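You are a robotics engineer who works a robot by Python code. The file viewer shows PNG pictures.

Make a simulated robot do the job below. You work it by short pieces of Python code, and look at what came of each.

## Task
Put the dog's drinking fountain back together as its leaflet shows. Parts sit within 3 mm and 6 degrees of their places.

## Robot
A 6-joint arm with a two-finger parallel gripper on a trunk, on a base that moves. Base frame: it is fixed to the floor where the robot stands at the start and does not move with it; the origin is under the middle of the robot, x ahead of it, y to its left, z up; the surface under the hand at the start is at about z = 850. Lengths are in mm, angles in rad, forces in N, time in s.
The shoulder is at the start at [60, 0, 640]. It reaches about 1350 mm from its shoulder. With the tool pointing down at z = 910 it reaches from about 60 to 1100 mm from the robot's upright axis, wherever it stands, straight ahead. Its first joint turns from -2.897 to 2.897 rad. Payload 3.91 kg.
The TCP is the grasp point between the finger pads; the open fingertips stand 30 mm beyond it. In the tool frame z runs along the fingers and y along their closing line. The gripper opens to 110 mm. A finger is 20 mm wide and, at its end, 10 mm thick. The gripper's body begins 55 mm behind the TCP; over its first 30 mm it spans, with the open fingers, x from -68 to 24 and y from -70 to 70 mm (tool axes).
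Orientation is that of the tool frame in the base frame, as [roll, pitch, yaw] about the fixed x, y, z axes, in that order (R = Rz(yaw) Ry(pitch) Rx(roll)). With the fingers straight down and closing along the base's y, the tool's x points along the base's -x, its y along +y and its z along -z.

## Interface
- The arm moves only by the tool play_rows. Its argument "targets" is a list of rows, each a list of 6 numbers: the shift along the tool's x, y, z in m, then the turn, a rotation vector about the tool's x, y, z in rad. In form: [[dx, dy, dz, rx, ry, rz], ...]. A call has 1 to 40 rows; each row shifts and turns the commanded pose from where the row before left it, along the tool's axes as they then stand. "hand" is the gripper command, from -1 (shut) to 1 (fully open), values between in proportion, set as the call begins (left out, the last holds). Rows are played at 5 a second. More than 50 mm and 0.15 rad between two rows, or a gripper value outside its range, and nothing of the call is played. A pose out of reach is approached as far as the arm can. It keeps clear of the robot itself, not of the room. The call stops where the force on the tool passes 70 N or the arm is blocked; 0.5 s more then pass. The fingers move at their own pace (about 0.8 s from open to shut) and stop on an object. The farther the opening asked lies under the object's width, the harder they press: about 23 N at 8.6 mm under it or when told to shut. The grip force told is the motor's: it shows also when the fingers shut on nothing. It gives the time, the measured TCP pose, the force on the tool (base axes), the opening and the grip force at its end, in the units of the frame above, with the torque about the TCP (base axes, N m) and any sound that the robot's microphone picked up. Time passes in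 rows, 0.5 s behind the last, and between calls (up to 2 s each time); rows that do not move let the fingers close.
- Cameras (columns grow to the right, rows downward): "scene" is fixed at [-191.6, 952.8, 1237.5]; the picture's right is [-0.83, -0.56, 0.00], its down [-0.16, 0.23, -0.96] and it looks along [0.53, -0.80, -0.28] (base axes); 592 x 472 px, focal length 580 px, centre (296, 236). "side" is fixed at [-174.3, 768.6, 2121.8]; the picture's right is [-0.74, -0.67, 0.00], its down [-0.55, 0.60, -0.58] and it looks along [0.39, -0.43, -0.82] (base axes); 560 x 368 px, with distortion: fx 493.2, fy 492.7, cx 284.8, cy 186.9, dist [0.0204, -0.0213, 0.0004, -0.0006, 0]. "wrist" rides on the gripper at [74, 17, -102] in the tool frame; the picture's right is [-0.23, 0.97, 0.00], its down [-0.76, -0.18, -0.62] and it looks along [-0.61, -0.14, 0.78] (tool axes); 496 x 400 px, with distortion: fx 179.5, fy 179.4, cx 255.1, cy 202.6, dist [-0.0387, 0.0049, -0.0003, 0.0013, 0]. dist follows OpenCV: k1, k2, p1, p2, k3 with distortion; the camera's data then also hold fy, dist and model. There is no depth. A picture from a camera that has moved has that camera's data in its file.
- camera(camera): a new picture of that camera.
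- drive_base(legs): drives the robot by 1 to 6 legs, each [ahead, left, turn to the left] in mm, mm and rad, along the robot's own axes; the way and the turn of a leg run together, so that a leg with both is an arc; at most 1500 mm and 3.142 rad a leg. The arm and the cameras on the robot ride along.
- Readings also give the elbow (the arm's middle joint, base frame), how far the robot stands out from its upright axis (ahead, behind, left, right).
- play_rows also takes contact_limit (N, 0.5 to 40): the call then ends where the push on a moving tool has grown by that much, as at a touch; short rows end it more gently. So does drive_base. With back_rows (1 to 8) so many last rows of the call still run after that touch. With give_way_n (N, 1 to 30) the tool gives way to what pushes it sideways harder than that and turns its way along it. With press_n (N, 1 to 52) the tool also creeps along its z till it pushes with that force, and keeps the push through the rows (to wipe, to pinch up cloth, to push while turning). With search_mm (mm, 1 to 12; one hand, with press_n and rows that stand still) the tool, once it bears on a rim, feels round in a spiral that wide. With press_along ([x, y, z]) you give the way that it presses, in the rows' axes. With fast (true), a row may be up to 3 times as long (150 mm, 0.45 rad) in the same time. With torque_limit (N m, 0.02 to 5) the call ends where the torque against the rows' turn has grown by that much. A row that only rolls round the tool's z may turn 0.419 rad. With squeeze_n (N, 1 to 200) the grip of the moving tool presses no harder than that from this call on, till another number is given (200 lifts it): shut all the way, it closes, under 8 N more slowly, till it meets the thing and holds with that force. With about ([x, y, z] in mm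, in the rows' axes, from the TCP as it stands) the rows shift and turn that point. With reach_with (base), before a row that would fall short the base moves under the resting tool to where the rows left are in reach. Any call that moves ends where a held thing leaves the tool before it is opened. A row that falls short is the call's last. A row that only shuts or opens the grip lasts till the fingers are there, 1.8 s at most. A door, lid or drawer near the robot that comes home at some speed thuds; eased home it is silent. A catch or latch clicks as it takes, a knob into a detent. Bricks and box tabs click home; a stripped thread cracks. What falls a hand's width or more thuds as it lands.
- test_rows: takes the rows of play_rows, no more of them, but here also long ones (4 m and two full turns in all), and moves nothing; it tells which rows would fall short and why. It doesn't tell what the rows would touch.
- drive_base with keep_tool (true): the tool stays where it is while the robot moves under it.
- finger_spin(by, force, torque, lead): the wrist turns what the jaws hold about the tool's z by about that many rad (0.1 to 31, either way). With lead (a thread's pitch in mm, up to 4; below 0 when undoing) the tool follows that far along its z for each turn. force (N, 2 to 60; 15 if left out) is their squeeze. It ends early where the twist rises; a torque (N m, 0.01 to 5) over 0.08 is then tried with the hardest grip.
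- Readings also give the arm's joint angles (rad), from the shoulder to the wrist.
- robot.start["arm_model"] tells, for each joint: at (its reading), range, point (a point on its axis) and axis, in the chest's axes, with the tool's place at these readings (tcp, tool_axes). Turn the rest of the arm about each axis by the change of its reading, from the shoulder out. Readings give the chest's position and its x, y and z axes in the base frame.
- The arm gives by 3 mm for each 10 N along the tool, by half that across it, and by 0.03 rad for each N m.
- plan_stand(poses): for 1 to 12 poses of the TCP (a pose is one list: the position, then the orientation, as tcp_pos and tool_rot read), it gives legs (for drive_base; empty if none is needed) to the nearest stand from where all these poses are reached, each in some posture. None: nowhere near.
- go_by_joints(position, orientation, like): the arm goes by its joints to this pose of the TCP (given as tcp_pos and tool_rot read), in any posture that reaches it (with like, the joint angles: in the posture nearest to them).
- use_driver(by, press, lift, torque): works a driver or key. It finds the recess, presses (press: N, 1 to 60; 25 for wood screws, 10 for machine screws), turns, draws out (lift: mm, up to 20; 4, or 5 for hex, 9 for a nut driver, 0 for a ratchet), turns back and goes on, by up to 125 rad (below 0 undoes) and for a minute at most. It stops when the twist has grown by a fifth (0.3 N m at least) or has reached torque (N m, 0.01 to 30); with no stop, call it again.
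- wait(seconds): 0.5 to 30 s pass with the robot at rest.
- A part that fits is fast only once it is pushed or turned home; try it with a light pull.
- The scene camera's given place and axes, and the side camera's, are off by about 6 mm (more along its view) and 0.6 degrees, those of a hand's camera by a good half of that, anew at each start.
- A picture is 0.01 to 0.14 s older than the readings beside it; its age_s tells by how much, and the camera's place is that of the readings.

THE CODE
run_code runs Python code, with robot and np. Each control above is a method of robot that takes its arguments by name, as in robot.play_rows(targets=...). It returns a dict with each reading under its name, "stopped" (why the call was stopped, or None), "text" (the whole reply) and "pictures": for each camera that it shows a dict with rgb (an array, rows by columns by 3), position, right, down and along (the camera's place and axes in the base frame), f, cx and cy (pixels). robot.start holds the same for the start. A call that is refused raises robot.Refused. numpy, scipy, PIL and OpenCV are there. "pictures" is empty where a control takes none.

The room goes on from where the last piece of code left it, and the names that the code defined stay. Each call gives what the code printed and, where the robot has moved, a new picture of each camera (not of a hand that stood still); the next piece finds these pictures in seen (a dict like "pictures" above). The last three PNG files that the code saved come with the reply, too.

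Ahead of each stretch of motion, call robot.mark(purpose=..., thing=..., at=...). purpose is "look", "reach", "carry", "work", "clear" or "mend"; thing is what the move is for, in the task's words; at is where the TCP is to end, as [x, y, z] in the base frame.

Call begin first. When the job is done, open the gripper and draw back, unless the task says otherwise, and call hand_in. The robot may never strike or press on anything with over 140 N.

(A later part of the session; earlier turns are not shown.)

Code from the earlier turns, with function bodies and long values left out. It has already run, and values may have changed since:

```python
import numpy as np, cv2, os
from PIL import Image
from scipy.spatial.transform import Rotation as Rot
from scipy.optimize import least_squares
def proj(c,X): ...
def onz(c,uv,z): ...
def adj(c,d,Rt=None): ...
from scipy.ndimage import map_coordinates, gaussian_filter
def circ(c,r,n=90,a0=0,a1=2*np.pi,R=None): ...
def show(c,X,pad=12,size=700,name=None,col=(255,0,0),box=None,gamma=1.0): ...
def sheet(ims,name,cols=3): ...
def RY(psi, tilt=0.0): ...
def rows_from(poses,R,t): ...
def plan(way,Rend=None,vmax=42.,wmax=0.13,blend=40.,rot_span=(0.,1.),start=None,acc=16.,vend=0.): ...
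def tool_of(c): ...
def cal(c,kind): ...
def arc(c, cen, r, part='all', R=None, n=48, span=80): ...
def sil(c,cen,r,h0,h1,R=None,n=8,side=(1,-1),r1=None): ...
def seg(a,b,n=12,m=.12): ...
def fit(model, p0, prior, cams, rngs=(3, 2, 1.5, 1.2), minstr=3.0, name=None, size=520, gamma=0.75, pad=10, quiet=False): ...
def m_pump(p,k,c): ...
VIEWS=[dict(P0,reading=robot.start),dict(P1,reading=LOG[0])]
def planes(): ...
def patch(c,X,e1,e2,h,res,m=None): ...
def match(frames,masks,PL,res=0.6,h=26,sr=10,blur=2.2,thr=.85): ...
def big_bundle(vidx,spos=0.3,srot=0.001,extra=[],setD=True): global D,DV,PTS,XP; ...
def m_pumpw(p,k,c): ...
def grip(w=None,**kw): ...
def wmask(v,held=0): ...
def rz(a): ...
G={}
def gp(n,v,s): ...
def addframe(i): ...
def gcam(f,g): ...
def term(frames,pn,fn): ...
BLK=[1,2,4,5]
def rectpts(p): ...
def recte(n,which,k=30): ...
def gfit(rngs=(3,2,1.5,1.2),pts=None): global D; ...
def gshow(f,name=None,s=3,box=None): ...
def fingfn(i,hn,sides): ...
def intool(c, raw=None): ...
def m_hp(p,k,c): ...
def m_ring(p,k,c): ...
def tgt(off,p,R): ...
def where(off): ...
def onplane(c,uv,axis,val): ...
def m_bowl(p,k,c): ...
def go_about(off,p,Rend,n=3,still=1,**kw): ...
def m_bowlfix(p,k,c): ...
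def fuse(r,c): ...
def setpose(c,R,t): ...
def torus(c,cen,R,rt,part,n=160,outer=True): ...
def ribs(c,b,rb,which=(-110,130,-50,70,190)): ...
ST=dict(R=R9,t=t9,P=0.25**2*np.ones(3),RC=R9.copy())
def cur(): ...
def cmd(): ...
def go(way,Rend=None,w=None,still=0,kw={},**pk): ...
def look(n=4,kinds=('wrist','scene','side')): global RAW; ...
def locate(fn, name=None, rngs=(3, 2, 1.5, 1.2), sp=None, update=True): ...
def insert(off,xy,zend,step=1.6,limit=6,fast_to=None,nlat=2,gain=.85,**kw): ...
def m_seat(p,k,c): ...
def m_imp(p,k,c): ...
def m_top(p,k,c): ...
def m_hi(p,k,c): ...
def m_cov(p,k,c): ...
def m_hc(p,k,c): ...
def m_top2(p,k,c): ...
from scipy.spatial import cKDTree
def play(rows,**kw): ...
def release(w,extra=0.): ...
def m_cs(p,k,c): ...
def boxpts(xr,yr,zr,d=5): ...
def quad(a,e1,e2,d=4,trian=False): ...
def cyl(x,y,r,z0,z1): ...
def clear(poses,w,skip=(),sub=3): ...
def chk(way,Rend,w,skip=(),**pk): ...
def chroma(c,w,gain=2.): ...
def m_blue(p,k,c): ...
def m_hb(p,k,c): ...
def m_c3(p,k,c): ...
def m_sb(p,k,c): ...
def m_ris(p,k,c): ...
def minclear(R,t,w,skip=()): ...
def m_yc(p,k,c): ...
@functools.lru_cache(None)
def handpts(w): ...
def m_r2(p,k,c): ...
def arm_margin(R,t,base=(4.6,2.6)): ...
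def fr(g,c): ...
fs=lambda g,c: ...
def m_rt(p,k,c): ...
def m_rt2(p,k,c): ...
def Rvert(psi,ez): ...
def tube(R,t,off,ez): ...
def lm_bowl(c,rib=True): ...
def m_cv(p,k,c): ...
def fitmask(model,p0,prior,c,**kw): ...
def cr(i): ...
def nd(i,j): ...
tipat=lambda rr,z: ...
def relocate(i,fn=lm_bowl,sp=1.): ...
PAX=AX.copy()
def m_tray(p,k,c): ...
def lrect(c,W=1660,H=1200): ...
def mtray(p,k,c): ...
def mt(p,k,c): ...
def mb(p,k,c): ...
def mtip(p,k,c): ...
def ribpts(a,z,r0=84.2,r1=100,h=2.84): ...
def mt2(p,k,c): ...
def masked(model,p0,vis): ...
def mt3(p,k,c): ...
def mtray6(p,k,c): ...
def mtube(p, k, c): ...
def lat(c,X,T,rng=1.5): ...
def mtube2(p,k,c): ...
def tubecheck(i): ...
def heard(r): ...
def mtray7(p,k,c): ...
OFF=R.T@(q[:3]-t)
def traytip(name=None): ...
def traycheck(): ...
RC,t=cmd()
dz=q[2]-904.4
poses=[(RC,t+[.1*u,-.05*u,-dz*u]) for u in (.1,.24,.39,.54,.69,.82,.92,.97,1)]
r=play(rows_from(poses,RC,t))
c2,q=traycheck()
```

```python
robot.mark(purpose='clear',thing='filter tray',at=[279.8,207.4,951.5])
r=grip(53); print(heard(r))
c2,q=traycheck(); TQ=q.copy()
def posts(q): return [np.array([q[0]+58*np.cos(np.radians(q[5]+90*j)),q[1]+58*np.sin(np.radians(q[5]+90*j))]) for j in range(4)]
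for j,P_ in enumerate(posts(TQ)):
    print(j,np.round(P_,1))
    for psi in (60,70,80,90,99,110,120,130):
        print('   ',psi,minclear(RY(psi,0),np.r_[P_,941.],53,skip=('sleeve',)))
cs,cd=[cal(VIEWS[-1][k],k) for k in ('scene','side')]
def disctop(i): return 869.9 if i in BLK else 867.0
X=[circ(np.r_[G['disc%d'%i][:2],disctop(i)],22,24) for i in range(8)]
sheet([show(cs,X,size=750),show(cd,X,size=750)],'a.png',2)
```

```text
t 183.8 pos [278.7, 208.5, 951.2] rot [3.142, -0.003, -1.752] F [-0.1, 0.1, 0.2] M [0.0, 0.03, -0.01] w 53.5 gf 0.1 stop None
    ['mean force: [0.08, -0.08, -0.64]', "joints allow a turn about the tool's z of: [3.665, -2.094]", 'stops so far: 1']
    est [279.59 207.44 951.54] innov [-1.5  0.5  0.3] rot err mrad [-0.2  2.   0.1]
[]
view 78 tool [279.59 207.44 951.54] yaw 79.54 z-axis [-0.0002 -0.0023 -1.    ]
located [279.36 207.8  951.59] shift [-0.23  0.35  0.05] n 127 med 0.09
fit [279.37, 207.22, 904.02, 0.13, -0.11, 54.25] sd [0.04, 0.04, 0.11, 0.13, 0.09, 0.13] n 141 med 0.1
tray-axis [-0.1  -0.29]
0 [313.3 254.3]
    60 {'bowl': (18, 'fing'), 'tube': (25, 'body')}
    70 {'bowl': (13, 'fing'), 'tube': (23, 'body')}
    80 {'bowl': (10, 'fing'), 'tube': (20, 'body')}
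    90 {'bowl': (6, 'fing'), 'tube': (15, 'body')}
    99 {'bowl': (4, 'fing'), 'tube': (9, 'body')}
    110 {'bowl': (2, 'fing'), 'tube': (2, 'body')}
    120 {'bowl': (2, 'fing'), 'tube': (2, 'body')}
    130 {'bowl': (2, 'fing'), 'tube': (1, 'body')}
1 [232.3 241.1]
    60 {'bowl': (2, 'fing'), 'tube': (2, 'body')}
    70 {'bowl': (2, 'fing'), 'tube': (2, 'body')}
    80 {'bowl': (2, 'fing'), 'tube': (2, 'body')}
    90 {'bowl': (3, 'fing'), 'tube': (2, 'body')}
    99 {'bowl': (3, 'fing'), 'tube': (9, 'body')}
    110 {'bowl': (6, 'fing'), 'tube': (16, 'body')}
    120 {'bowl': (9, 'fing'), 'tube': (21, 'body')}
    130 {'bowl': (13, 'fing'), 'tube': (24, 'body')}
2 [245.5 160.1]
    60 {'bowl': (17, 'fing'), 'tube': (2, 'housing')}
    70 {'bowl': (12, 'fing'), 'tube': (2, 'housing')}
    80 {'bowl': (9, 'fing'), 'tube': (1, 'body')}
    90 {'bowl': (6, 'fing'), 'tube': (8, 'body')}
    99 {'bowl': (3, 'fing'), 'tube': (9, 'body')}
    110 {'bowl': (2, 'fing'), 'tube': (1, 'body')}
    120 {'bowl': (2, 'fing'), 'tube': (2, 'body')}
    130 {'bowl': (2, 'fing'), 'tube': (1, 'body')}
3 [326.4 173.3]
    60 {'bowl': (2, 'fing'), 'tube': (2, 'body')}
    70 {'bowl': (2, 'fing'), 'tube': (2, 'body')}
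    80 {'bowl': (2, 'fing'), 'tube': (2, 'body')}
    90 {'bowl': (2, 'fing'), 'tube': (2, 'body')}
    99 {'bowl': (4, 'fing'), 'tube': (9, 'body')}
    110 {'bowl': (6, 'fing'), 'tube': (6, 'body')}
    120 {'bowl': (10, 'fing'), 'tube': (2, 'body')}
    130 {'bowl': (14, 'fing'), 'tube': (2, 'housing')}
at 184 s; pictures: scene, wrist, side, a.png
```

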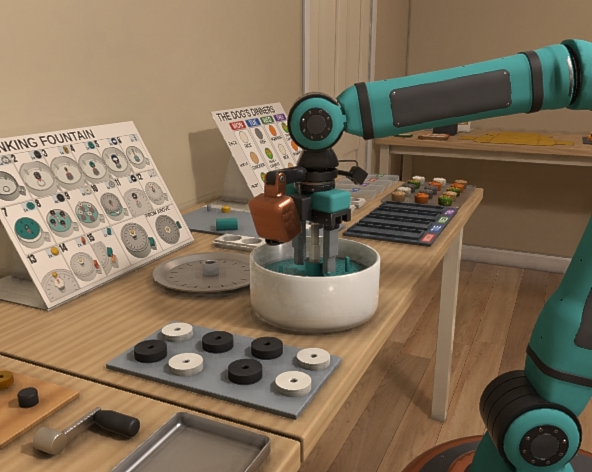

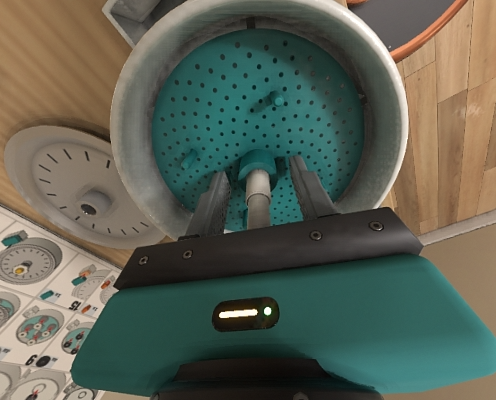

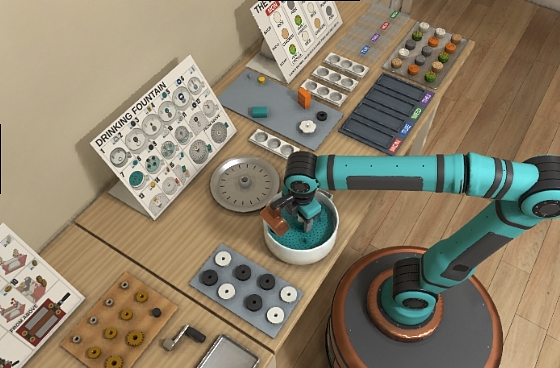

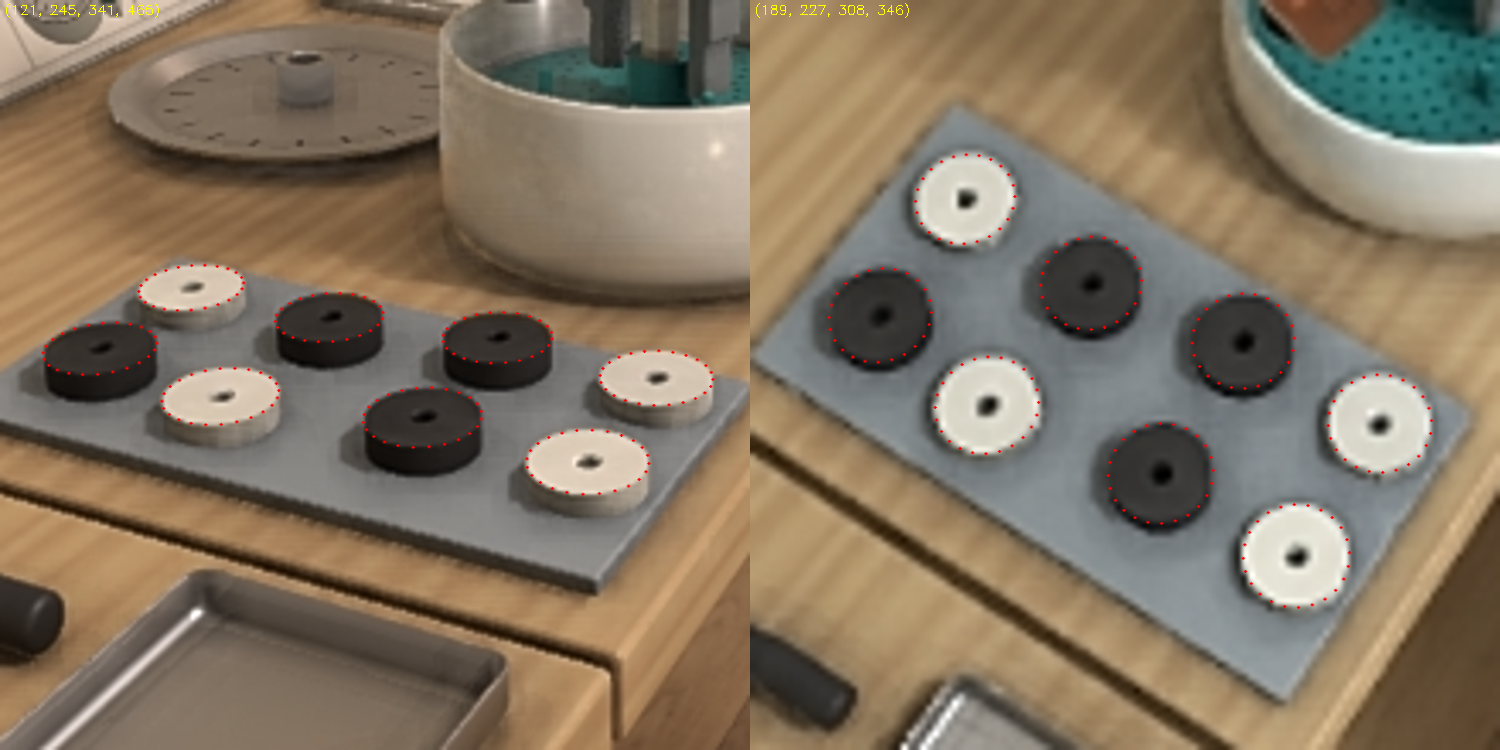

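```python
from scipy.ndimage import gaussian_laplace, maximum_filter
def blobs(c,sig=1.1,thr=2.5):
    f=c['rgb'].astype(float); g=np.log(f[...,1]+8)*100; L=gaussian_laplace(g,sig)*sig*sig
    sm=gaussian_filter(f,(3,3,0)); teal=(sm[...,1]>sm[...,0]*1.25)
    pk=np.argwhere((L==maximum_filter(L,3))&(L>thr)&teal); out=[]
    for y,x in pk:
        if min(y,x)<2 or y>397 or x>493: continue
        P=L[y-1:y+2,x-1:x+2]; gx=(P[1,2]-P[1,0])/2; gy=(P[2,1]-P[0,1])/2
        H=np.array([[P[1,2]+P[1,0]-2*P[1,1],(P[2,2]+P[0,0]-P[0,2]-P[2,0])/4],[0,P[2,1]+P[0,1]-2*P[1,1]]]); H[1,0]=H[0,1]
        ev=np.linalg.eigvalsh(H)
        if ev[1]>=0 or ev[0]/ev[1]>3: continue
        d=-np.linalg.solve(H,[gx,gy]); out.append([x+d[0],y+d[1],L[y,x]])
    return np.array(out)
def rz2(a): a=np.radians(a); return np.array([[np.cos(a),-np.sin(a)],[np.sin(a),np.cos(a)]])
c=cal(VIEWS[78]['wrist'],'wrist'); B=blobs(c); W=onz(c,B[:,:2],TQ[2]+3)[:,:2]-TQ[:2]; W=W@rz2(TQ[5])
rr=np.hypot(*W.T); ok=(rr<91)&(rr>17); W=W[ok]; rr=rr[ok]; an=np.degrees(np.arctan2(W[:,1],W[:,0])); print(len(W),np.round(np.sort(rr),1))
im=np.full((900,900,3),255,np.uint8)
for w_ in W: cv2.circle(im,(int(450+w_[0]*4.5),int(450-w_[1]*4.5)),4,(0,0,0),-1)
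Image.fromarray(im).save('a.png')
```

```text
220 [17.  17.3 17.3 18.4 19.9 20.  20.5 21.6 22.4 23.5 24.3 24.3 24.9 25.3 26.6 26.7 26.7 27.2 27.3 27.8 28.2 29.3 29.8 30.1 30.3 30.7 31.2 32.  33.  33.4 33.9
 34.5 34.7 35.3 35.5 36.1 36.4 37.9 38.1 38.7 38.7 39.2 39.7 39.9 40.3 40.5 40.8 41.5 42.5 42.9 43.4 43.5 44.2 44.3 45.3 45.9 46.1 46.3 46.5 46.6 47.  47.2
 47.5 47.6 48.4 48.5 49.3 49.5 50.1 50.3 50.7 50.7 51.  51.1 51.6 51.9 52.3 52.4 52.5 53.  53.1 53.4 53.8 54.1 54.5 54.6 55.2 55.3 55.3 55.7 56.  56.1 56.2
 56.5 56.6 57.4 57.6 58.1 58.1 58.2 58.4 59.  59.2 59.3 59.3 59.5 59.9 59.9 59.9 60.8 60.8 61.5 61.5 61.6 62.2 62.6 63.2 63.5 63.9 64.  64.5 64.5 64.9 64.9
 65.7 65.7 66.  66.4 66.8 67.2 67.2 67.4 67.5 67.6 68.2 68.2 68.6 68.9 69.1 69.2 70.4 70.6 70.7 70.9 71.1 71.4 71.5 71.9 72.1 72.4 72.6 72.9 73.  73.5 73.9
 74.  74.3 74.7 75.1 75.1 75.5 75.7 75.7 76.  76.3 76.9 77.  77.2 77.5 77.7 77.9 78.  78.4 78.7 78.7 78.9 79.  79.5 79.6 79.8 80.  80.2 80.3 80.7 81.2 81.4
 81.5 81.7 82.  82.2 82.2 82.4 82.5 82.9 82.9 83.6 83.7 83.8 83.9 84.1 84.2 84.4 84.8 84.9 85.  85.1 85.1 85.3 85.3 85.4 85.9 86.  86.3 86.5 87.2 87.4 87.6
 87.7 87.7 88.4]
at 184 s; pictures: a.png
```

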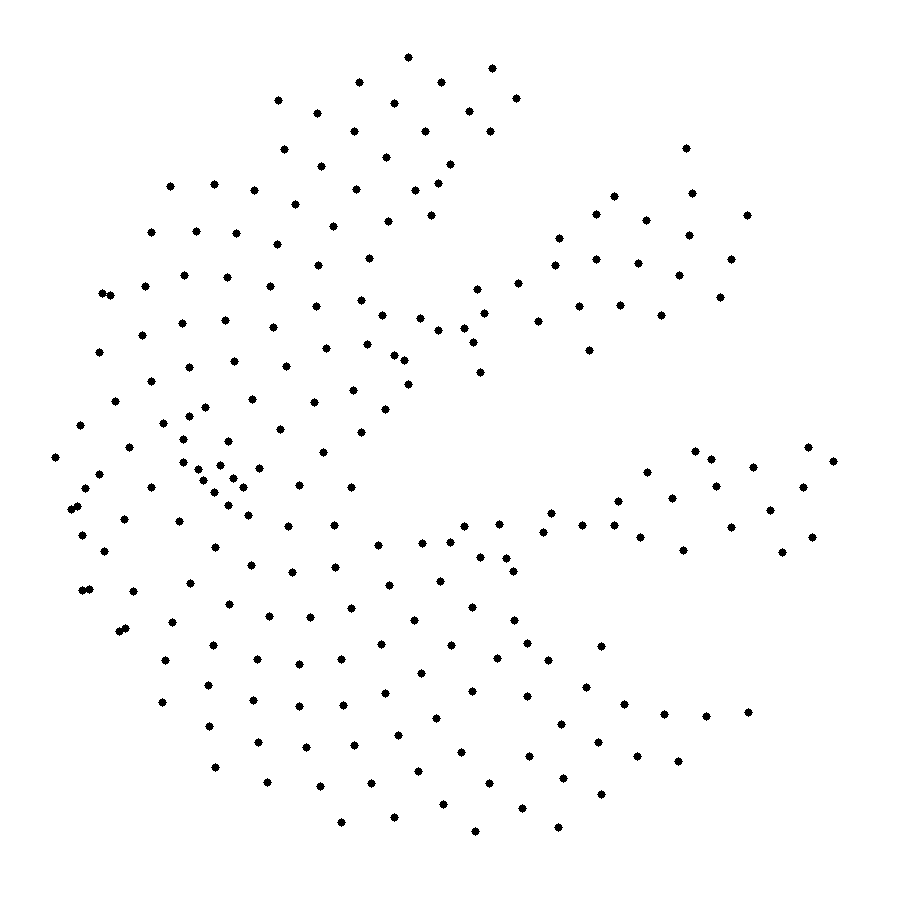

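```python
GA=np.pi*(3-5**.5); T_=cKDTree(W); best=[]
kk=np.arange(8,330)
for sg in (1,-1):
    for a in np.arange(22,36,.1):
        r_=np.sqrt(a*(kk+.5)); m=r_<88
        th=sg*GA*kk[m][None]+np.radians(np.arange(0,360,1.))[:,None]
        P=np.stack([r_[m]*np.cos(th),r_[m]*np.sin(th)],-1); d=T_.query(P.reshape(-1,2),distance_upper_bound=3)[0].reshape(360,-1)
        sc=np.exp(-(d/1.2)**2).sum(1); j=sc.argmax(); best.append((round(sc[j],1),sg,round(a,2),j))
best.sort(reverse=True); print(best[:8])
_,sg,a,th0=best[0]
def dots(p,kk=kk): r_=np.sqrt(p[0]*(kk+p[1])); th=sg*(GA+p[3]*1e-4)*kk+np.radians(p[2]); return np.c_[r_*np.cos(th),r_*np.sin(th)]
p=np.array([a,.5,th0,0,0,0.])
for tol in (2,1,.6):
    d,i=cKDTree(dots(p)+p[4:]).query(W); m=d<tol
    s=least_squares(lambda p:(dots(p)[i[m]]+p[4:]-W[m]).ravel(),p,loss='soft_l1',f_scale=.15); p=s.x; print(np.round(p,3),m.sum(),np.round(np.std(s.fun),3),kk[i[m]].min(),kk[i[m]].max())
SUN=p.copy(); SG=sg
```

```text
[(np.float64(158.2), -1, np.float64(29.9), np.int64(156)), (np.float64(157.2), -1, np.float64(30.0), np.int64(156)), (np.float64(157.0), -1, np.float64(29.8), np.int64(156)), (np.float64(156.9), -1, np.float64(29.7), np.int64(293)), (np.float64(155.7), -1, np.float64(29.6), np.int64(293)), (np.float64(155.5), -1, np.float64(30.1), np.int64(18)), (np.float64(155.2), -1, np.float64(30.2), np.int64(18)), (np.float64(153.8), -1, np.float64(30.3), np.int64(18))]
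[ 29.937   0.486 156.035   0.335   0.026  -0.077] 186 0.277 12 259
[ 29.929   0.513 156.038   0.343   0.031  -0.081] 178 0.19 12 259
[ 29.931   0.507 156.037   0.34    0.033  -0.083] 168 0.14 13 259
at 184 s; pictures: none, as the robot has not moved
```

```python
kk=np.arange(12,260); DOT=dots(SUN,kk)
def trayR(p): return Rot.from_rotvec(np.radians([p[3],p[4],0])).as_matrix()@Rot.from_euler('z',p[5],degrees=True).as_matrix()
def dotfit(c,p0,prior=(2,2,2,.3,.3,1.5),name=None,quiet=False,tols=(3,1.5,.8,.6)):
    B=blobs(c); p0=np.array(p0,float); p=p0.copy(); X=lambda p:np.c_[DOT,np.full(len(DOT),3.)]@trayR(p).T+p[:3]
    for tol in tols:
        d,i=cKDTree(B[:,:2]).query(proj(c,X(p))); m=d<tol
        s=least_squares(lambda q:np.r_[((proj(c,X(q)[m])-B[i[m],:2])/.15).ravel(),(q-p0)/prior],p,loss='cauchy'); p=s.x
    sd=np.sqrt(np.diag(np.linalg.inv(s.jac.T@s.jac)))
    if not quiet: print('dots',np.round(p,2).tolist(),'sd',np.round(sd,2).tolist(),'n',m.sum(),'rms',np.round(np.median(np.abs(s.fun))*.15,3))
    if name: show(c,[X(p)[m]],name=name,size=900)
    return p
PV={}
for i,p0 in [(54,[518.8,464.8,850.3,0,0,54.5]),(55,[518.3,465.1,850.3,0,0,54.5]),(71,[519.13,465.16,849.8,0,0,54.7]),(72,[519.3,465,850,0,0,54.7]),(63,[279.5,206.6,904,0,0,54.6]),(64,[279.3,206.7,904,0,0,54.4]),(67,[279.5,207.25,904,0,0,54.6]),(76,[279.3,207.4,941.6,0,0,54.25]),(77,[279.8,206.9,904.2,0,0,54.2]),(78,TQ)]:
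    PV[i]=dotfit(cal(VIEWS[i]['wrist'],'wrist'),p0)
vis=[54,55,71,72,64,67,76,77,78]
def mposts(p,k,c):
    tp=PV[vis[k]]; R=trayR(tp); o=tp[:3]; e=R[:,2]; L=[]
    for j in range(4):
        an=np.radians(p[0]+90*j); b=o+R@[p[1]*np.cos(an)+p[4],p[1]*np.sin(an)+p[5],0]; L.append(sil(c,b,p[2],7,24,R=R,n=8))
    L.append(arc(c,o+R@[p[6],p[7],3],p[3],'all',R=R,n=100)); return L
p0=[0,58,3.5,93.7,0,0,0,0]
PP=fit(masked(mposts,p0,vis),p0,[1,1,.3,1,.5,.5,.5,.5],[cal(VIEWS[i]['wrist'],'wrist') for i in vis],minstr=2.,rngs=(2,1.5,1.2))
```

```text
dots [519.01, 465.14, 849.83, -0.11, -0.07, 54.52] sd [0.02, 0.02, 0.05, 0.05, 0.05, 0.02] n 206 rms 0.047
dots [518.5, 465.41, 849.87, -0.12, -0.04, 54.58] sd [0.01, 0.02, 0.04, 0.04, 0.04, 0.02] n 178 rms 0.061
dots [519.2, 465.13, 849.92, -0.1, -0.04, 54.71] sd [0.02, 0.02, 0.04, 0.05, 0.04, 0.02] n 172 rms 0.061
dots [519.42, 464.96, 850.13, -0.13, 0.07, 54.71] sd [0.02, 0.02, 0.04, 0.04, 0.04, 0.02] n 170 rms 0.061
dots [279.45, 206.53, 904.11, 0.25, -0.24, 54.6] sd [0.02, 0.02, 0.07, 0.08, 0.07, 0.02] n 212 rms 0.046
dots [279.35, 206.62, 904.07, -0.06, -0.04, 54.64] sd [0.02, 0.02, 0.05, 0.06, 0.05, 0.02] n 173 rms 0.063
dots [279.59, 207.18, 904.08, -0.05, 0.0, 54.74] sd [0.02, 0.02, 0.05, 0.06, 0.04, 0.02] n 151 rms 0.067
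dots [279.38, 207.4, 941.69, 0.13, -0.03, 54.28] sd [0.02, 0.02, 0.04, 0.05, 0.04, 0.02] n 169 rms 0.06
dots [279.83, 206.81, 904.17, -0.01, -0.02, 54.21] sd [0.02, 0.02, 0.04, 0.06, 0.04, 0.02] n 150 rms 0.061
dots [279.44, 207.2, 904.01, -0.0, -0.05, 54.24] sd [0.02, 0.02, 0.04, 0.05, 0.04, 0.02] n 160 rms 0.065
fit [-0.1, 57.97, 3.53, 93.68, 0.05, 0.17, -0.0, 0.09] sd [0.04, 0.35, 0.03, 0.02, 0.45, 0.12, 0.03, 0.02] n 980 med 0.09
at 184 s; pictures: none, as the robot has not moved
```

```python
LEFT=set(range(8)); TQ=PV[78].copy()
def postxy(tq,j): a=np.radians(90*j-.1); return (tq[:3]+trayR(tq)@[58*np.cos(a),58*np.sin(a),20])[:2]
def thick(i): return 14. if i in BLK else 11.
def pickclear(i,psi,w=54):
    R=RY(psi,0); c_=np.array(G['disc%d'%i][:2]); P=np.array([[x,s*y,0] for x in np.linspace(-10,10,9) for y in (w/2,w/2+10) for s in (1,-1)])@R.T
    return min([np.linalg.norm(P[:,:2]+c_-G['disc%d'%k][:2],axis=1).min()-22 for k in LEFT if k!=i]+[99])
def mdisc(th):
    def m(p,k,c):
        o=np.array(p[:3]); R=Rot.from_rotvec(np.radians([p[3],p[4],0])).as_matrix(); e=R[:,2]
        return [arc(c,o,p[5],'all',R=R,n=72),arc(c,o,p[6],'all',R=R,n=20),arc(c,o-e*th,p[5],(-70,70),R=R,n=72)]
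    return m
def discfit(c,i,p0,sxy=2,sz=.4,name=None,rngs=(3,2,1.5,1.2)):
    return fitmask(mdisc(thick(i)),np.r_[p0,0,0,22,4.5],[sxy,sxy,sz,.4,.4,.08,.3],c,minstr=2.,rngs=rngs,name=name,size=700)
def gripz(i): return 890.7 if i in BLK else 889.7
for i in BLK: print(i,[(psi,round(pickclear(i,psi))) for psi in range(-20,200,15)])
R,t=cur(); d2=np.array(G['disc2'][:2])
way=[t+[0,6,42],[298,315,1000],np.r_[d2,950],np.r_[d2,gripz(2)]]
chk(way,RY(30,0),54,skip=('sleeve',),rot_span=(.2,.85),acc=13,blend=30)
for R_,t_ in plan(way,RY(30,0),start=cmd(),rot_span=(.2,.85),acc=13,blend=30): print(np.round(t_),minclear(R_,t_,54,skip=('sleeve',)))
```

```text
1 [(-20, 9), (-5, 5), (10, 7), (25, 5), (40, 7), (55, 9), (70, 4), (85, 4), (100, 4), (115, 4), (130, 9), (145, 17), (160, 9), (175, 5), (190, 7)]
2 [(-20, 10), (-5, 9), (10, 10), (25, 9), (40, 14), (55, 19), (70, 13), (85, 12), (100, 12), (115, 12), (130, 12), (145, 16), (160, 10), (175, 9), (190, 10)]
4 [(-20, 12), (-5, 8), (10, 9), (25, 8), (40, 10), (55, 16), (70, 12), (85, 9), (100, 10), (115, 9), (130, 12), (145, 16), (160, 12), (175, 8), (190, 9)]
5 [(-20, 12), (-5, 8), (10, 9), (25, 8), (40, 10), (55, 16), (70, 10), (85, 7), (100, 8), (115, 7), (130, 9), (145, 16), (160, 12), (175, 8), (190, 9)]
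14 rows; every row is in reach {'bowl': (15, 'fing', [302, 342, 985]), 'tube': (17, 'body', [279, 209, 957])}
[279. 209. 957.] {'bowl': (49, 'housing'), 'tube': (17, 'body')}
[279. 211. 971.] {'bowl': (60, 'fing'), 'tube': (18, 'fing')}
[281. 223. 989.] {'bowl': (56, 'fing'), 'tube': (18, 'fing')}
[286. 248. 996.] {'bowl': (42, 'fing'), 'tube': (31, 'fing')}
[291. 274. 997.] {'bowl': (26, 'fing'), 'tube': (50, 'fing')}
[295. 300. 998.] {'bowl': (25, 'fing'), 'tube': (72, 'fing')}
[299. 326. 993.] {'bowl': (20, 'fing')}
[303. 350. 982.] {'bowl': (17, 'fing')}
[306. 373. 969.] {'bowl': (34, 'fing')}
[309. 396. 955.] {'bowl': (52, 'fing')}
[311. 409. 933.] {'bowl': (61, 'body')}
[311. 410. 910.] {'bowl': (48, 'body')}
[311. 410. 896.] {'bowl': (43, 'body')}
[311. 410. 891.] {'bowl': (42, 'body')}
at 184 s; pictures: scene, wrist, side
```

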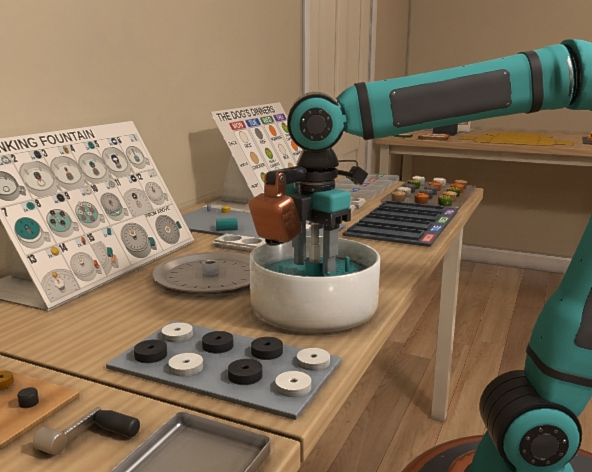

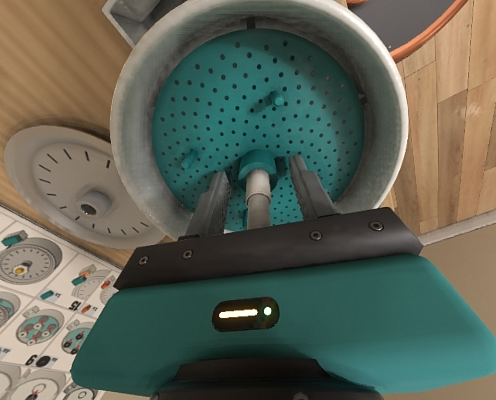

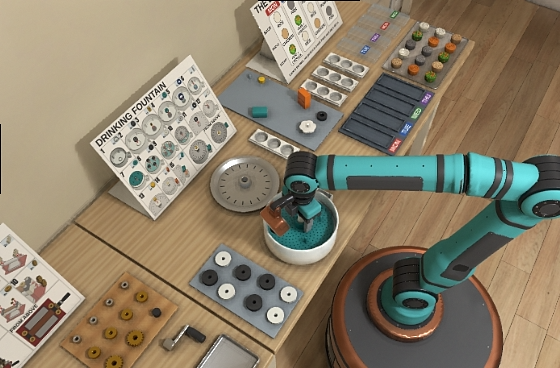

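```python
robot.mark(purpose='reach',thing='black filter disc',at=[311.5,410,891])
way=[t+[0,6,44],[299,335,1005],np.r_[d2,955],np.r_[d2,gripz(2)]]
r=go(way,RY(40,0),w=54,rot_span=(.2,.85),acc=13,blend=30); print(heard(r))
cw,cs,cd=look(6)
dp=discfit(cw,2,np.r_[d2,869.9],sz=1.,name='a.png',rngs=(5,3,2,1.5,1.2)); R,t=cur(); print(R.T@(dp[:3]-t))
```

```text
t 186.7 pos [312.6, 411.5, 888.5] rot [3.141, -0.002, -2.443] F [0.2, -0.6, 0.0] M [-0.01, -0.01, -0.01] w 53.5 gf 0.0 stop None
    ["joints allow a turn about the tool's z of: [2.793, -3.142]", 'stops so far: 1']
    est [311.51 411.24 889.06] innov [ 0.   1.2 -1.8] rot err mrad [0.2 2.7 0.1]
[]
view 79 tool [311.51 411.24 889.06] yaw 40.0 z-axis [-0.002  -0.0019 -1.    ]
fit [311.63, 410.58, 868.33, 0.19, -0.91, 22.0, 5.25] sd [0.25, 0.15, 0.5, 0.34, 0.4, 0.08, 0.09] n 108 med 0.12
[ 0.2801717  -0.58316392 20.72411918]
at 187 s; pictures: scene, wrist, side, a.png
```

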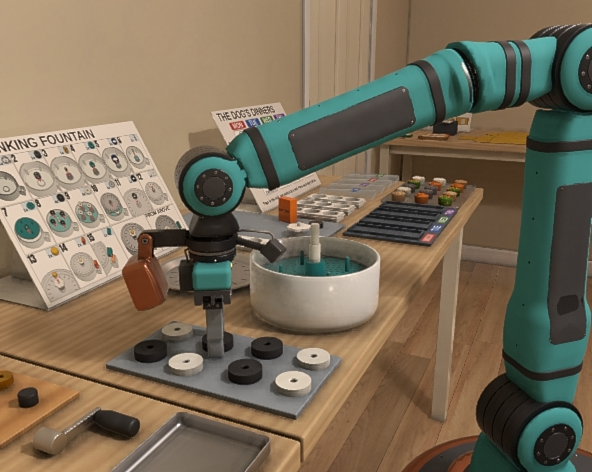

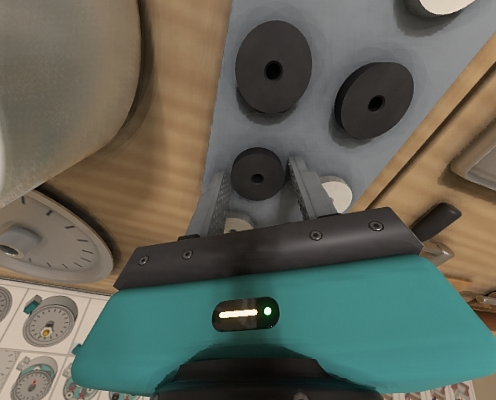

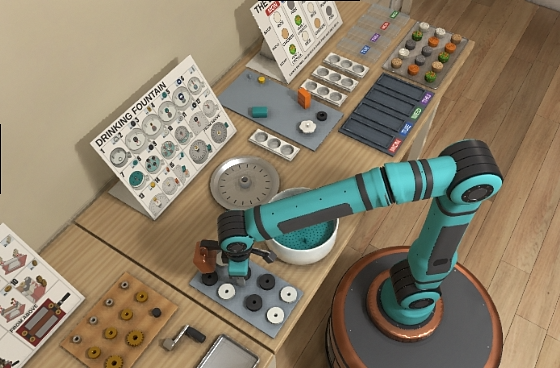

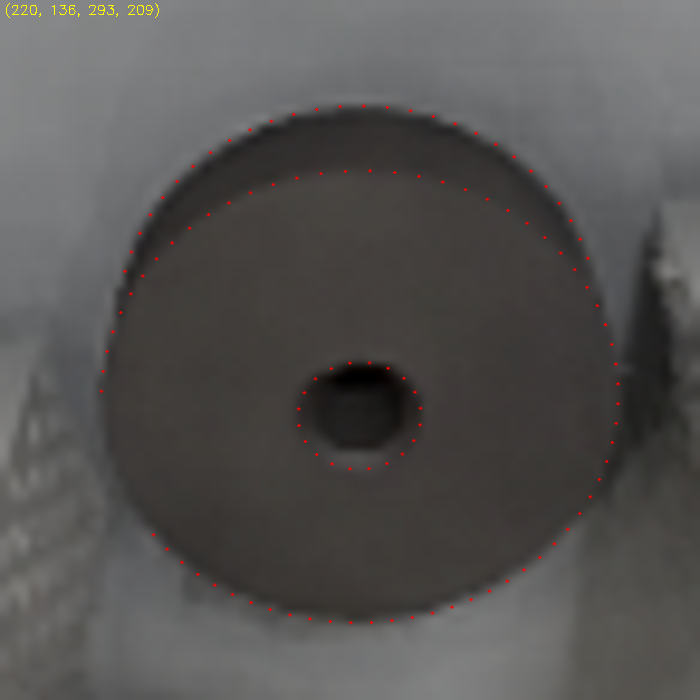

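```python
def discgrip(i,dp):
    r=grip(); cw,cs,cd=look(6); R,t=cur()
    dq=discfit(cw,i,np.r_[(t+R@[(R.T@(dp[:3]-t))[0],0,20])[:2],dp[2]],sxy=1.5,sz=.5); o=R.T@(dq[:3]-t); print('disc top in tool',np.round(o,2),'z by reading',round(t[2]-disctop(i),2)); return o
DO=discgrip(2,dp)
def hoverpose(i,j,DO,Rd,gap=5.):
    return tgt(DO+[0,0,thick(i)],np.r_[postxy(TQ,j)+[-.7,.4],932.7+gap],Rd)
Rd=RY(-25,0); hv=hoverpose(2,3,DO,Rd); R,t=cur()
way=[t+[0,0,45],[335,330,1005],[338,215,1003],hv+[0,0,22],hv]
chk(way,Rd,44,skip=('sleeve',),rot_span=(.1,.75),acc=13,blend=30)
for R_,t_ in plan(way,Rd,start=cmd(),rot_span=(.1,.75),acc=13,blend=30): print(np.round(t_),minclear(R_,t_,44,skip=('sleeve',)))
```

```text
t 187.9 pos [311.4, 411.0, 889.7] rot [-3.14, 0.004, -2.442] F [0.0, -0.3, 0.7] M [0.01, 0.01, 0.01] w 42.7 gf 22.9 stop None
    ['mean force: [0.14, 0.08, 0.52]', "joints allow a turn about the tool's z of: [2.793, -3.142]", 'stops so far: 1']
    est [311.06 411.21 889.49] innov [-0.9 -0.1  0.9] rot err mrad [ 1.8 -3.6 -0.5]
view 80 tool [311.06 411.21 889.49] yaw 40.01 z-axis [ 0.0009 -0.0006 -1.    ]
fit [310.96, 410.74, 867.65, 0.19, -1.52, 21.98, 5.22] sd [0.27, 0.16, 0.54, 0.39, 0.5, 0.08, 0.1] n 85 med 0.09
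disc top in tool [ 0.39 -0.28 21.84] z by reading 19.59
17 rows; every row is in reach {'bowl': (20, 'fing', [328, 353, 985]), 'tube': (28, 'fing', [337, 237, 1003])}
[311. 411. 894.] {'bowl': (48, 'body')}
[311. 411. 906.] {'bowl': (51, 'body')}
[312. 408. 925.] {'bowl': (58, 'body')}
[315. 398. 945.] {'bowl': (55, 'fing')}
[320. 381. 960.] {'bowl': (42, 'fing')}
[325. 365. 975.] {'bowl': (27, 'fing')}
[330. 348. 989.] {'bowl': (20, 'fing')}
[ 334.  328. 1000.] {'bowl': (27, 'fing')}
[ 336.  306. 1004.] {'bowl': (32, 'fing'), 'tube': (70, 'fing')}
[ 336.  283. 1004.] {'bowl': (32, 'fing'), 'tube': (52, 'fing')}
[ 337.  260. 1004.] {'bowl': (31, 'fing'), 'tube': (36, 'fing')}
[ 337.  237. 1003.] {'bowl': (31, 'fing'), 'tube': (28, 'fing')}
[ 336.  214. 1002.] {'bowl': (33, 'fing'), 'tube': (31, 'fing')}
[332. 192. 999.] {'bowl': (36, 'fing'), 'tube': (38, 'fing')}
[327. 177. 990.] {'bowl': (29, 'fing'), 'tube': (40, 'fing')}
[326. 174. 978.] {'bowl': (22, 'fing'), 'tube': (39, 'fing')}
[326. 174. 974.] {'bowl': (21, 'fing'), 'tube': (39, 'fing')}
at 188 s; pictures: scene, wrist, side
```

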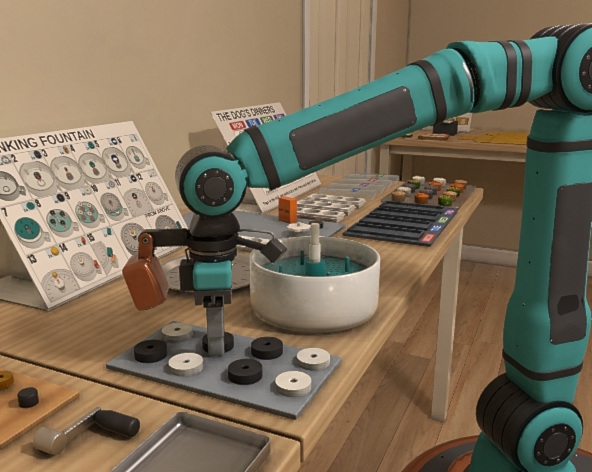

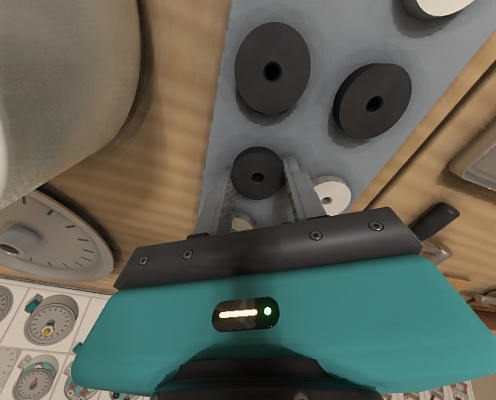

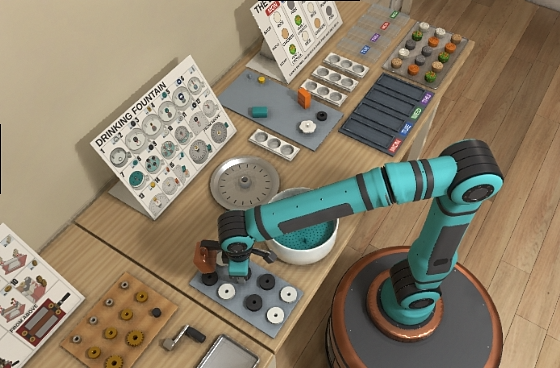

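```python
def disc_in_hand(c,i,zt,x0=0,y0=0,name=None,rngs=(2.5,2,1.5,1.2)):
    R,t=cur(); th=thick(i); Rm=R@np.diag([1,-1,-1.])
    def m1(p,k,cc):
        o=t+R@[p[0],p[1],zt]; e=Rm[:,2]; return [arc(cc,o-e*.4,p[2],(110,250),R=Rm,n=120),arc(cc,o-e*(th-.4),p[2],(-65,65),R=Rm,n=120)]
    def m2(p,k,cc):
        o=t+R@[p[0],p[1],zt]; return [arc(cc,o,p[2],'all',R=Rm,n=32)]
    a=fitmask(m1,[x0,y0,21.9],[1.5,1.5,.3],c,minstr=2.,rngs=rngs,quiet=True)
    b=fitmask(m2,[a[0],a[1],5.25],[1,1,.2],c,minstr=1.5,rngs=(1.2,1.),quiet=True)
    print('in hand: outline',np.round(a,2),'hole',np.round(b,2))
    if name: show(c,[e[0] for e in m1(a,0,c)+m2(b,0,c)],name=name,size=700,gamma=.6)
    return a,b
cw=cal(VIEWS[-1]['wrist'],'wrist')
a,b=disc_in_hand(cw,2,19.5,1.5,name='a.png')
```

```text
in hand: outline [ 1.34 -0.08 21.77] hole [ 1.67 -0.11  5.26]
at 188 s; pictures: a.png
```

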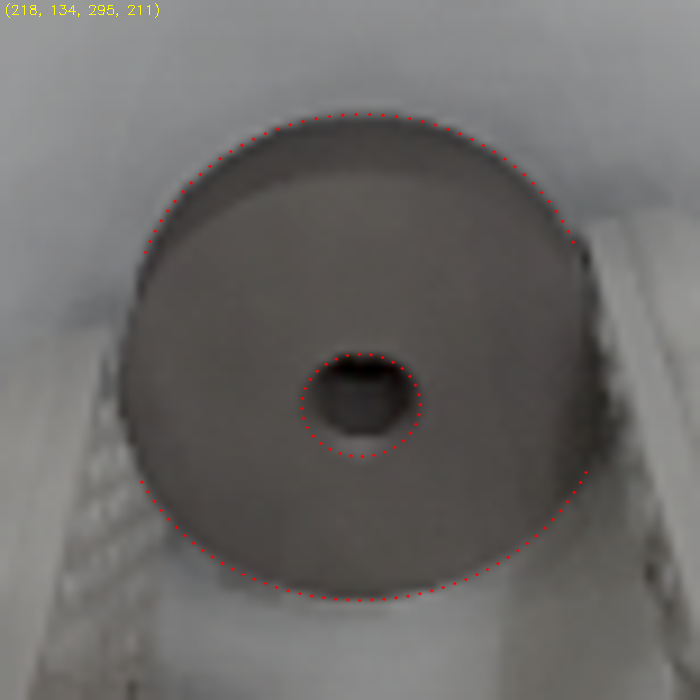

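```python
DO=np.array([1.45,-.1,19.5]); hv=hoverpose(2,3,DO,Rd); R,t=cur()
robot.mark(purpose='carry',thing='black filter disc',at=[float(hv[0]),float(hv[1]),940.5])
way=[t+[0,0,50],[335,335,1008],[338,215,1003],hv+[0,0,22],hv]
r=go(way,Rd,rot_span=(.1,.75),acc=13,blend=30); print(heard(r)); LEFT.discard(2)
def traylocate(name=None,sp=1.5):
    # put the last wrist view into the tray's frame (TQ), by the perforations
    raw=VIEWS[-1]['wrist']; B=blobs(cal(raw,'wrist')); X=np.c_[DOT,np.full(len(DOT),3.)]@trayR(TQ).T+TQ[:3]
    cm=lambda p:cal(adj(raw,p),'wrist'); T_=cKDTree(B[:,:2]); pr=np.array([sp*2]*3+[.002,.002,.004])
    u0=proj(cm(np.zeros(6)),X); sh=[(np.exp(-(T_.query(u0+[a,b])[0]/.8)**2).sum(),a,b) for a in np.arange(-4,4.1,.5) for b in np.arange(-4,4.1,.5)]; off=np.array(max(sh)[1:]); p=np.zeros(6)
    for tol in (1.8,1.2,.7,.5):
        d,i=T_.query(proj(cm(p),X)+off); m=d<tol; off=0
        s=least_squares(lambda q:np.r_[((proj(cm(q),X[m])-B[i[m],:2])/.15).ravel(),q/pr],p,loss='cauchy',x_scale=pr); p=s.x
    R,t=tool_of(adj(raw,p)); print('on tray',np.round(t,2),'shift',np.round(t-ST['t'],2),'rot mrad',np.round(p[3:]*1e3,1),'n',m.sum(),'med',np.round(np.median(np.abs(s.fun))*.15,3))
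    if name: show(cm(p),[X[m]],box=(60,0,460,260),size=1200,name=name,gamma=.8)
    ST['R'],ST['t'],ST['P']=R,t,np.ones(3)*.15**2; setpose(raw,R,t); VIEWS[-1]['tool']=(R,t)
    return cal(raw,'wrist')
cw,cs,cd=look(6); c2=traylocate('w.png')
a,b=disc_in_hand(c2,2,19.5,1.45,name='a.png')
print('bottom',where(DO+[0,0,14]),'post',postxy(TQ,3))
```

```text
t 191.9 pos [326.7, 171.6, 972.5] rot [3.136, 0.001, 2.705] F [-0.6, -0.9, 0.0] M [0.02, 0.03, 0.02] w 42.7 gf 23.2 stop None
    ["joints allow a turn about the tool's z of: [2.094, -3.84]", 'stops so far: 1']
    est [326.6  171.9  972.27] innov [-0.5 -1.3  1.1] rot err mrad [-4.9 -0.6  0.2]
[]
view 81 tool [326.6  171.9  972.27] yaw -25.01 z-axis [ 0.0026  0.0041 -1.    ]
on tray [326.25 172.64 972.09] shift [-0.35  0.74 -0.18] rot mrad [ 4.9 -0.9 -0.4] n 132 med 0.066
in hand: outline [ 1.38  0.03 21.73] hole [1.69 0.14 5.28]
bottom [325.13 173.22 938.58] post [326.42917814 173.22845789]
at 192 s; pictures: scene, wrist, side, w.png, a.png
```

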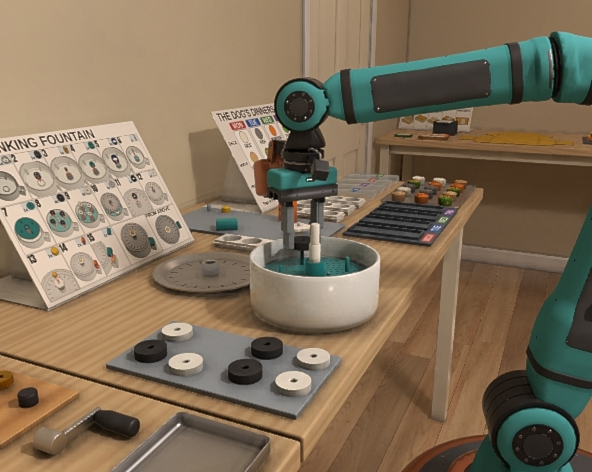

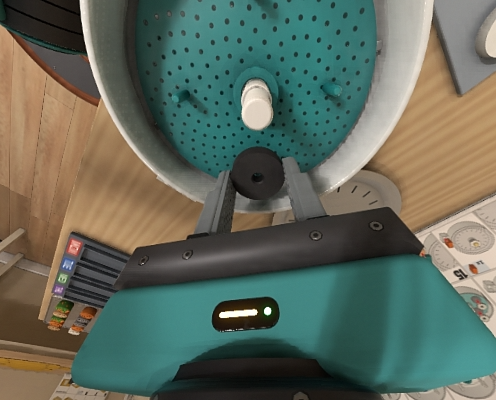

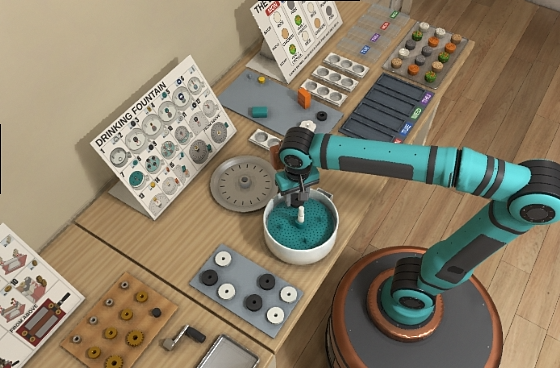

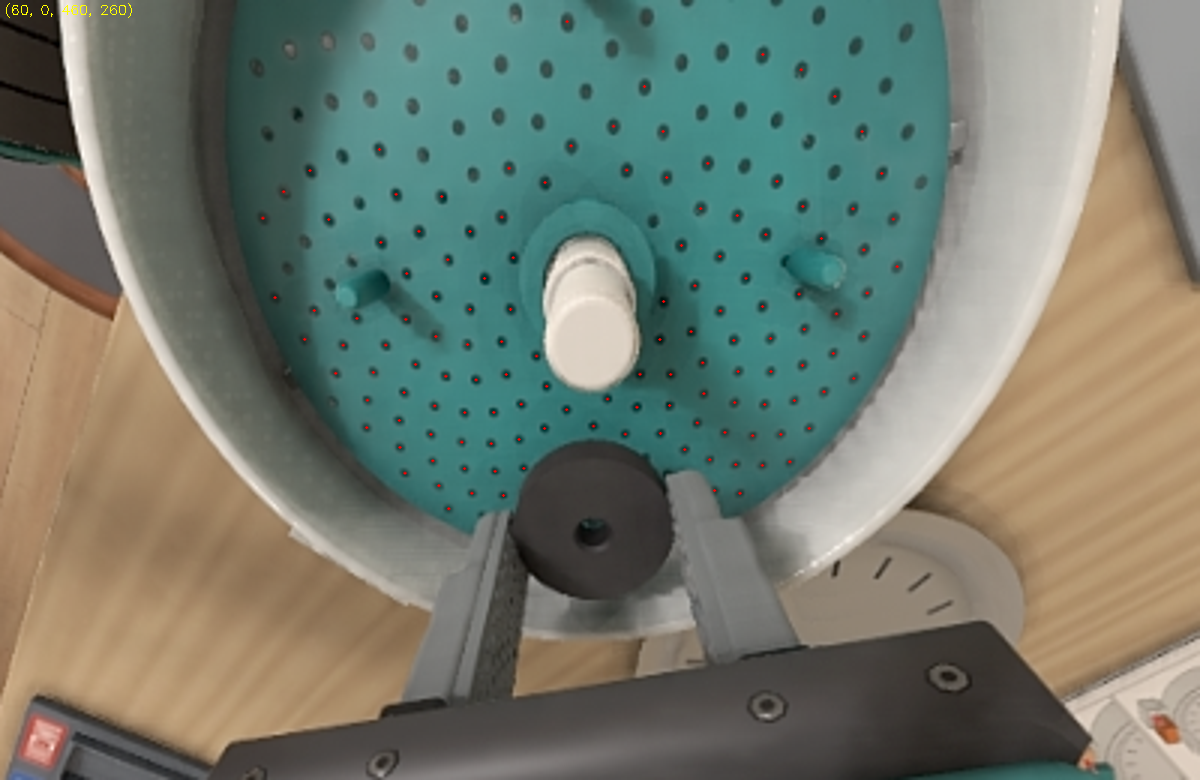

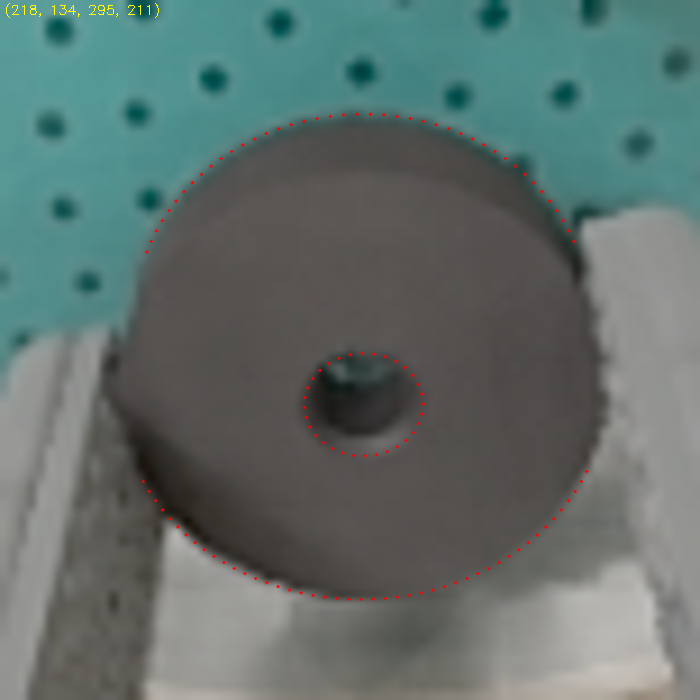

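```python
OFFD=DO+[0,0,14]
def lower(off,xy,zend,gain=1.,first=(1.2,2.6),vmax=6.,kw={}):
    R,t=cur(); p=R@off+t; d=np.r_[(np.array(xy)-p[:2])*gain,0]; RC=ST['RC']; H=p[2]-zend; print('lateral',np.round(d[:2],2),'down',round(H,1))
    zs=list(first); n=max(1,int(np.ceil((H-zs[-1]-1.5)/vmax))); zs+=list(np.linspace(zs[-1],H-1.5,n+1)[1:])+[H]
    poses=[(RC,t+d*(.75 if k==0 and len(first)>1 else 1)+[0,0,-z]) for k,z in enumerate(zs)]
    r=play(rows_from(poses,RC,t),**kw); print(heard(r)); return r
r=lower(OFFD,postxy(TQ,3),917.5)
cw,cs,cd=look(6); c2=traylocate()
print('bottom',where(OFFD),'post',postxy(TQ,3))
show(c2,[circ(np.r_[postxy(TQ,3),932.7],2.6,16)],box=(238,158,278,198),size=700,gamma=.6,name='a.png');
```

```text
lateral [1.3 0. ] down 21.1
t 193.4 pos [328.6, 171.9, 950.8] rot [3.136, -0.001, 2.705] F [-0.4, 0.0, -0.7] M [-0.04, 0.02, 0.04] w 42.7 gf 22.5 stop None
    ["joints allow a turn about the tool's z of: [2.094, -3.84]", 'stops so far: 1']
    est [328.09 172.32 951.18] innov [ 1.3 -0.8  0.4] rot err mrad [-5.7 -0.7  0.2]
[]
view 82 tool [328.09 172.32 951.18] yaw -25.01 z-axis [ 0.0033  0.0053 -1.    ]
on tray [327.87 172.68 950.84] shift [-0.23  0.36 -0.34] rot mrad [-0.4  1.4 -2.2] n 92 med 0.08
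bottom [326.61 173.4  917.34] post [326.42917814 173.22845789]
at 193 s; pictures: scene, wrist, side, a.png
```

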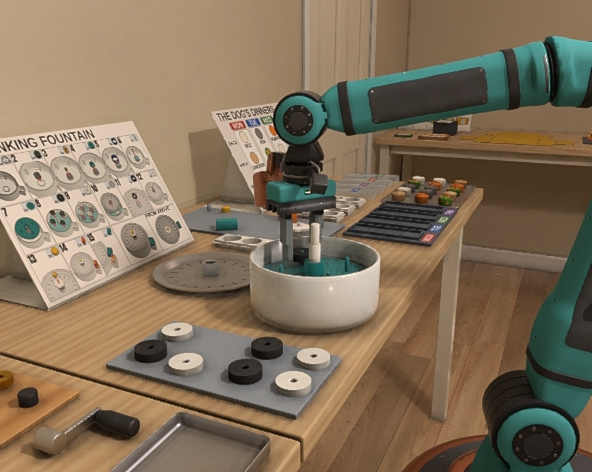

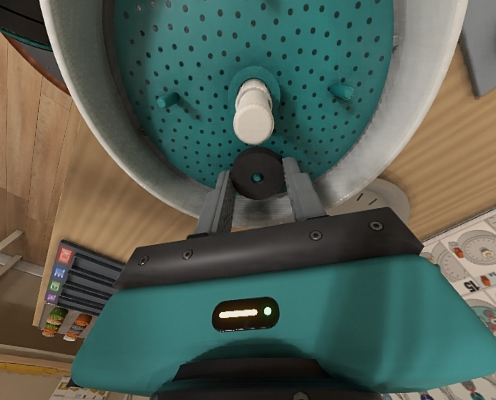

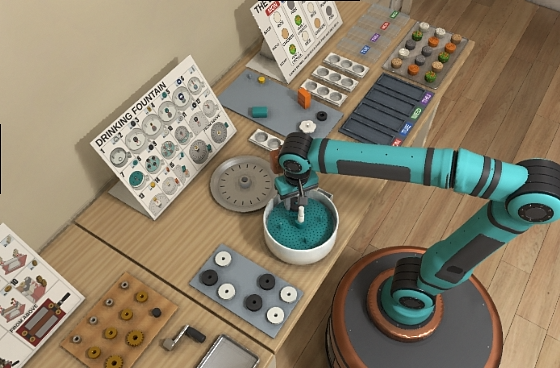

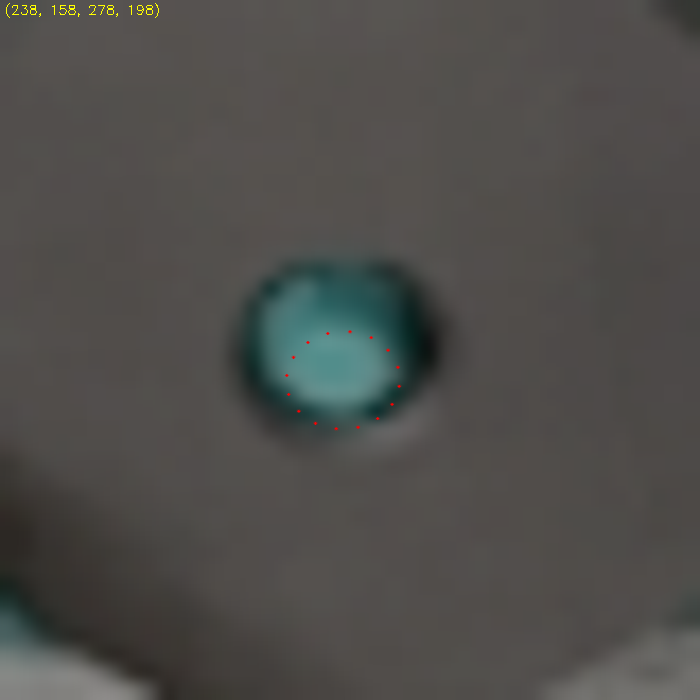

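```python
RC,t=cmd(); H=where(OFFD)[2]-907.0
poses=[(RC,t+[-.1,-.1,-z]) for z in (3.5,7,H-1,H+.2,H+1.2,H+2.1)]
r=play(rows_from(poses,RC,t)+[[0.]*6]*2); print(heard(r))
cw,cs,cd=look(6); c2=traylocate(); print('bottom',where(OFFD),'post',postxy(TQ,3))
```

```text
t 195.0 pos [327.6, 173.4, 940.3] rot [3.137, -0.001, 2.705] F [0.8, -0.5, 2.4] M [-0.02, 0.05, 0.01] w 42.7 gf 22.8 stop None
    ['mean force: [-0.05, 0.02, 2.12]', "joints allow a turn about the tool's z of: [2.094, -3.84]", 'stops so far: 1']
    est [328.04 172.38 939.2 ] innov [ 0.7 -0.5  2.2] rot err mrad [-3.6  0.   0.1]
[]
view 83 tool [328.04 172.38 939.2 ] yaw -25.01 z-axis [ 0.0018  0.0036 -1.    ]
on tray [327.37 172.34 940.25] shift [-0.67 -0.05  1.05] rot mrad [ 2.1  1.  -2.9] n 78 med 0.094
bottom [326.15 172.97 906.75] post [326.42917814 173.22845789]
at 195 s; pictures: scene, wrist, side
```

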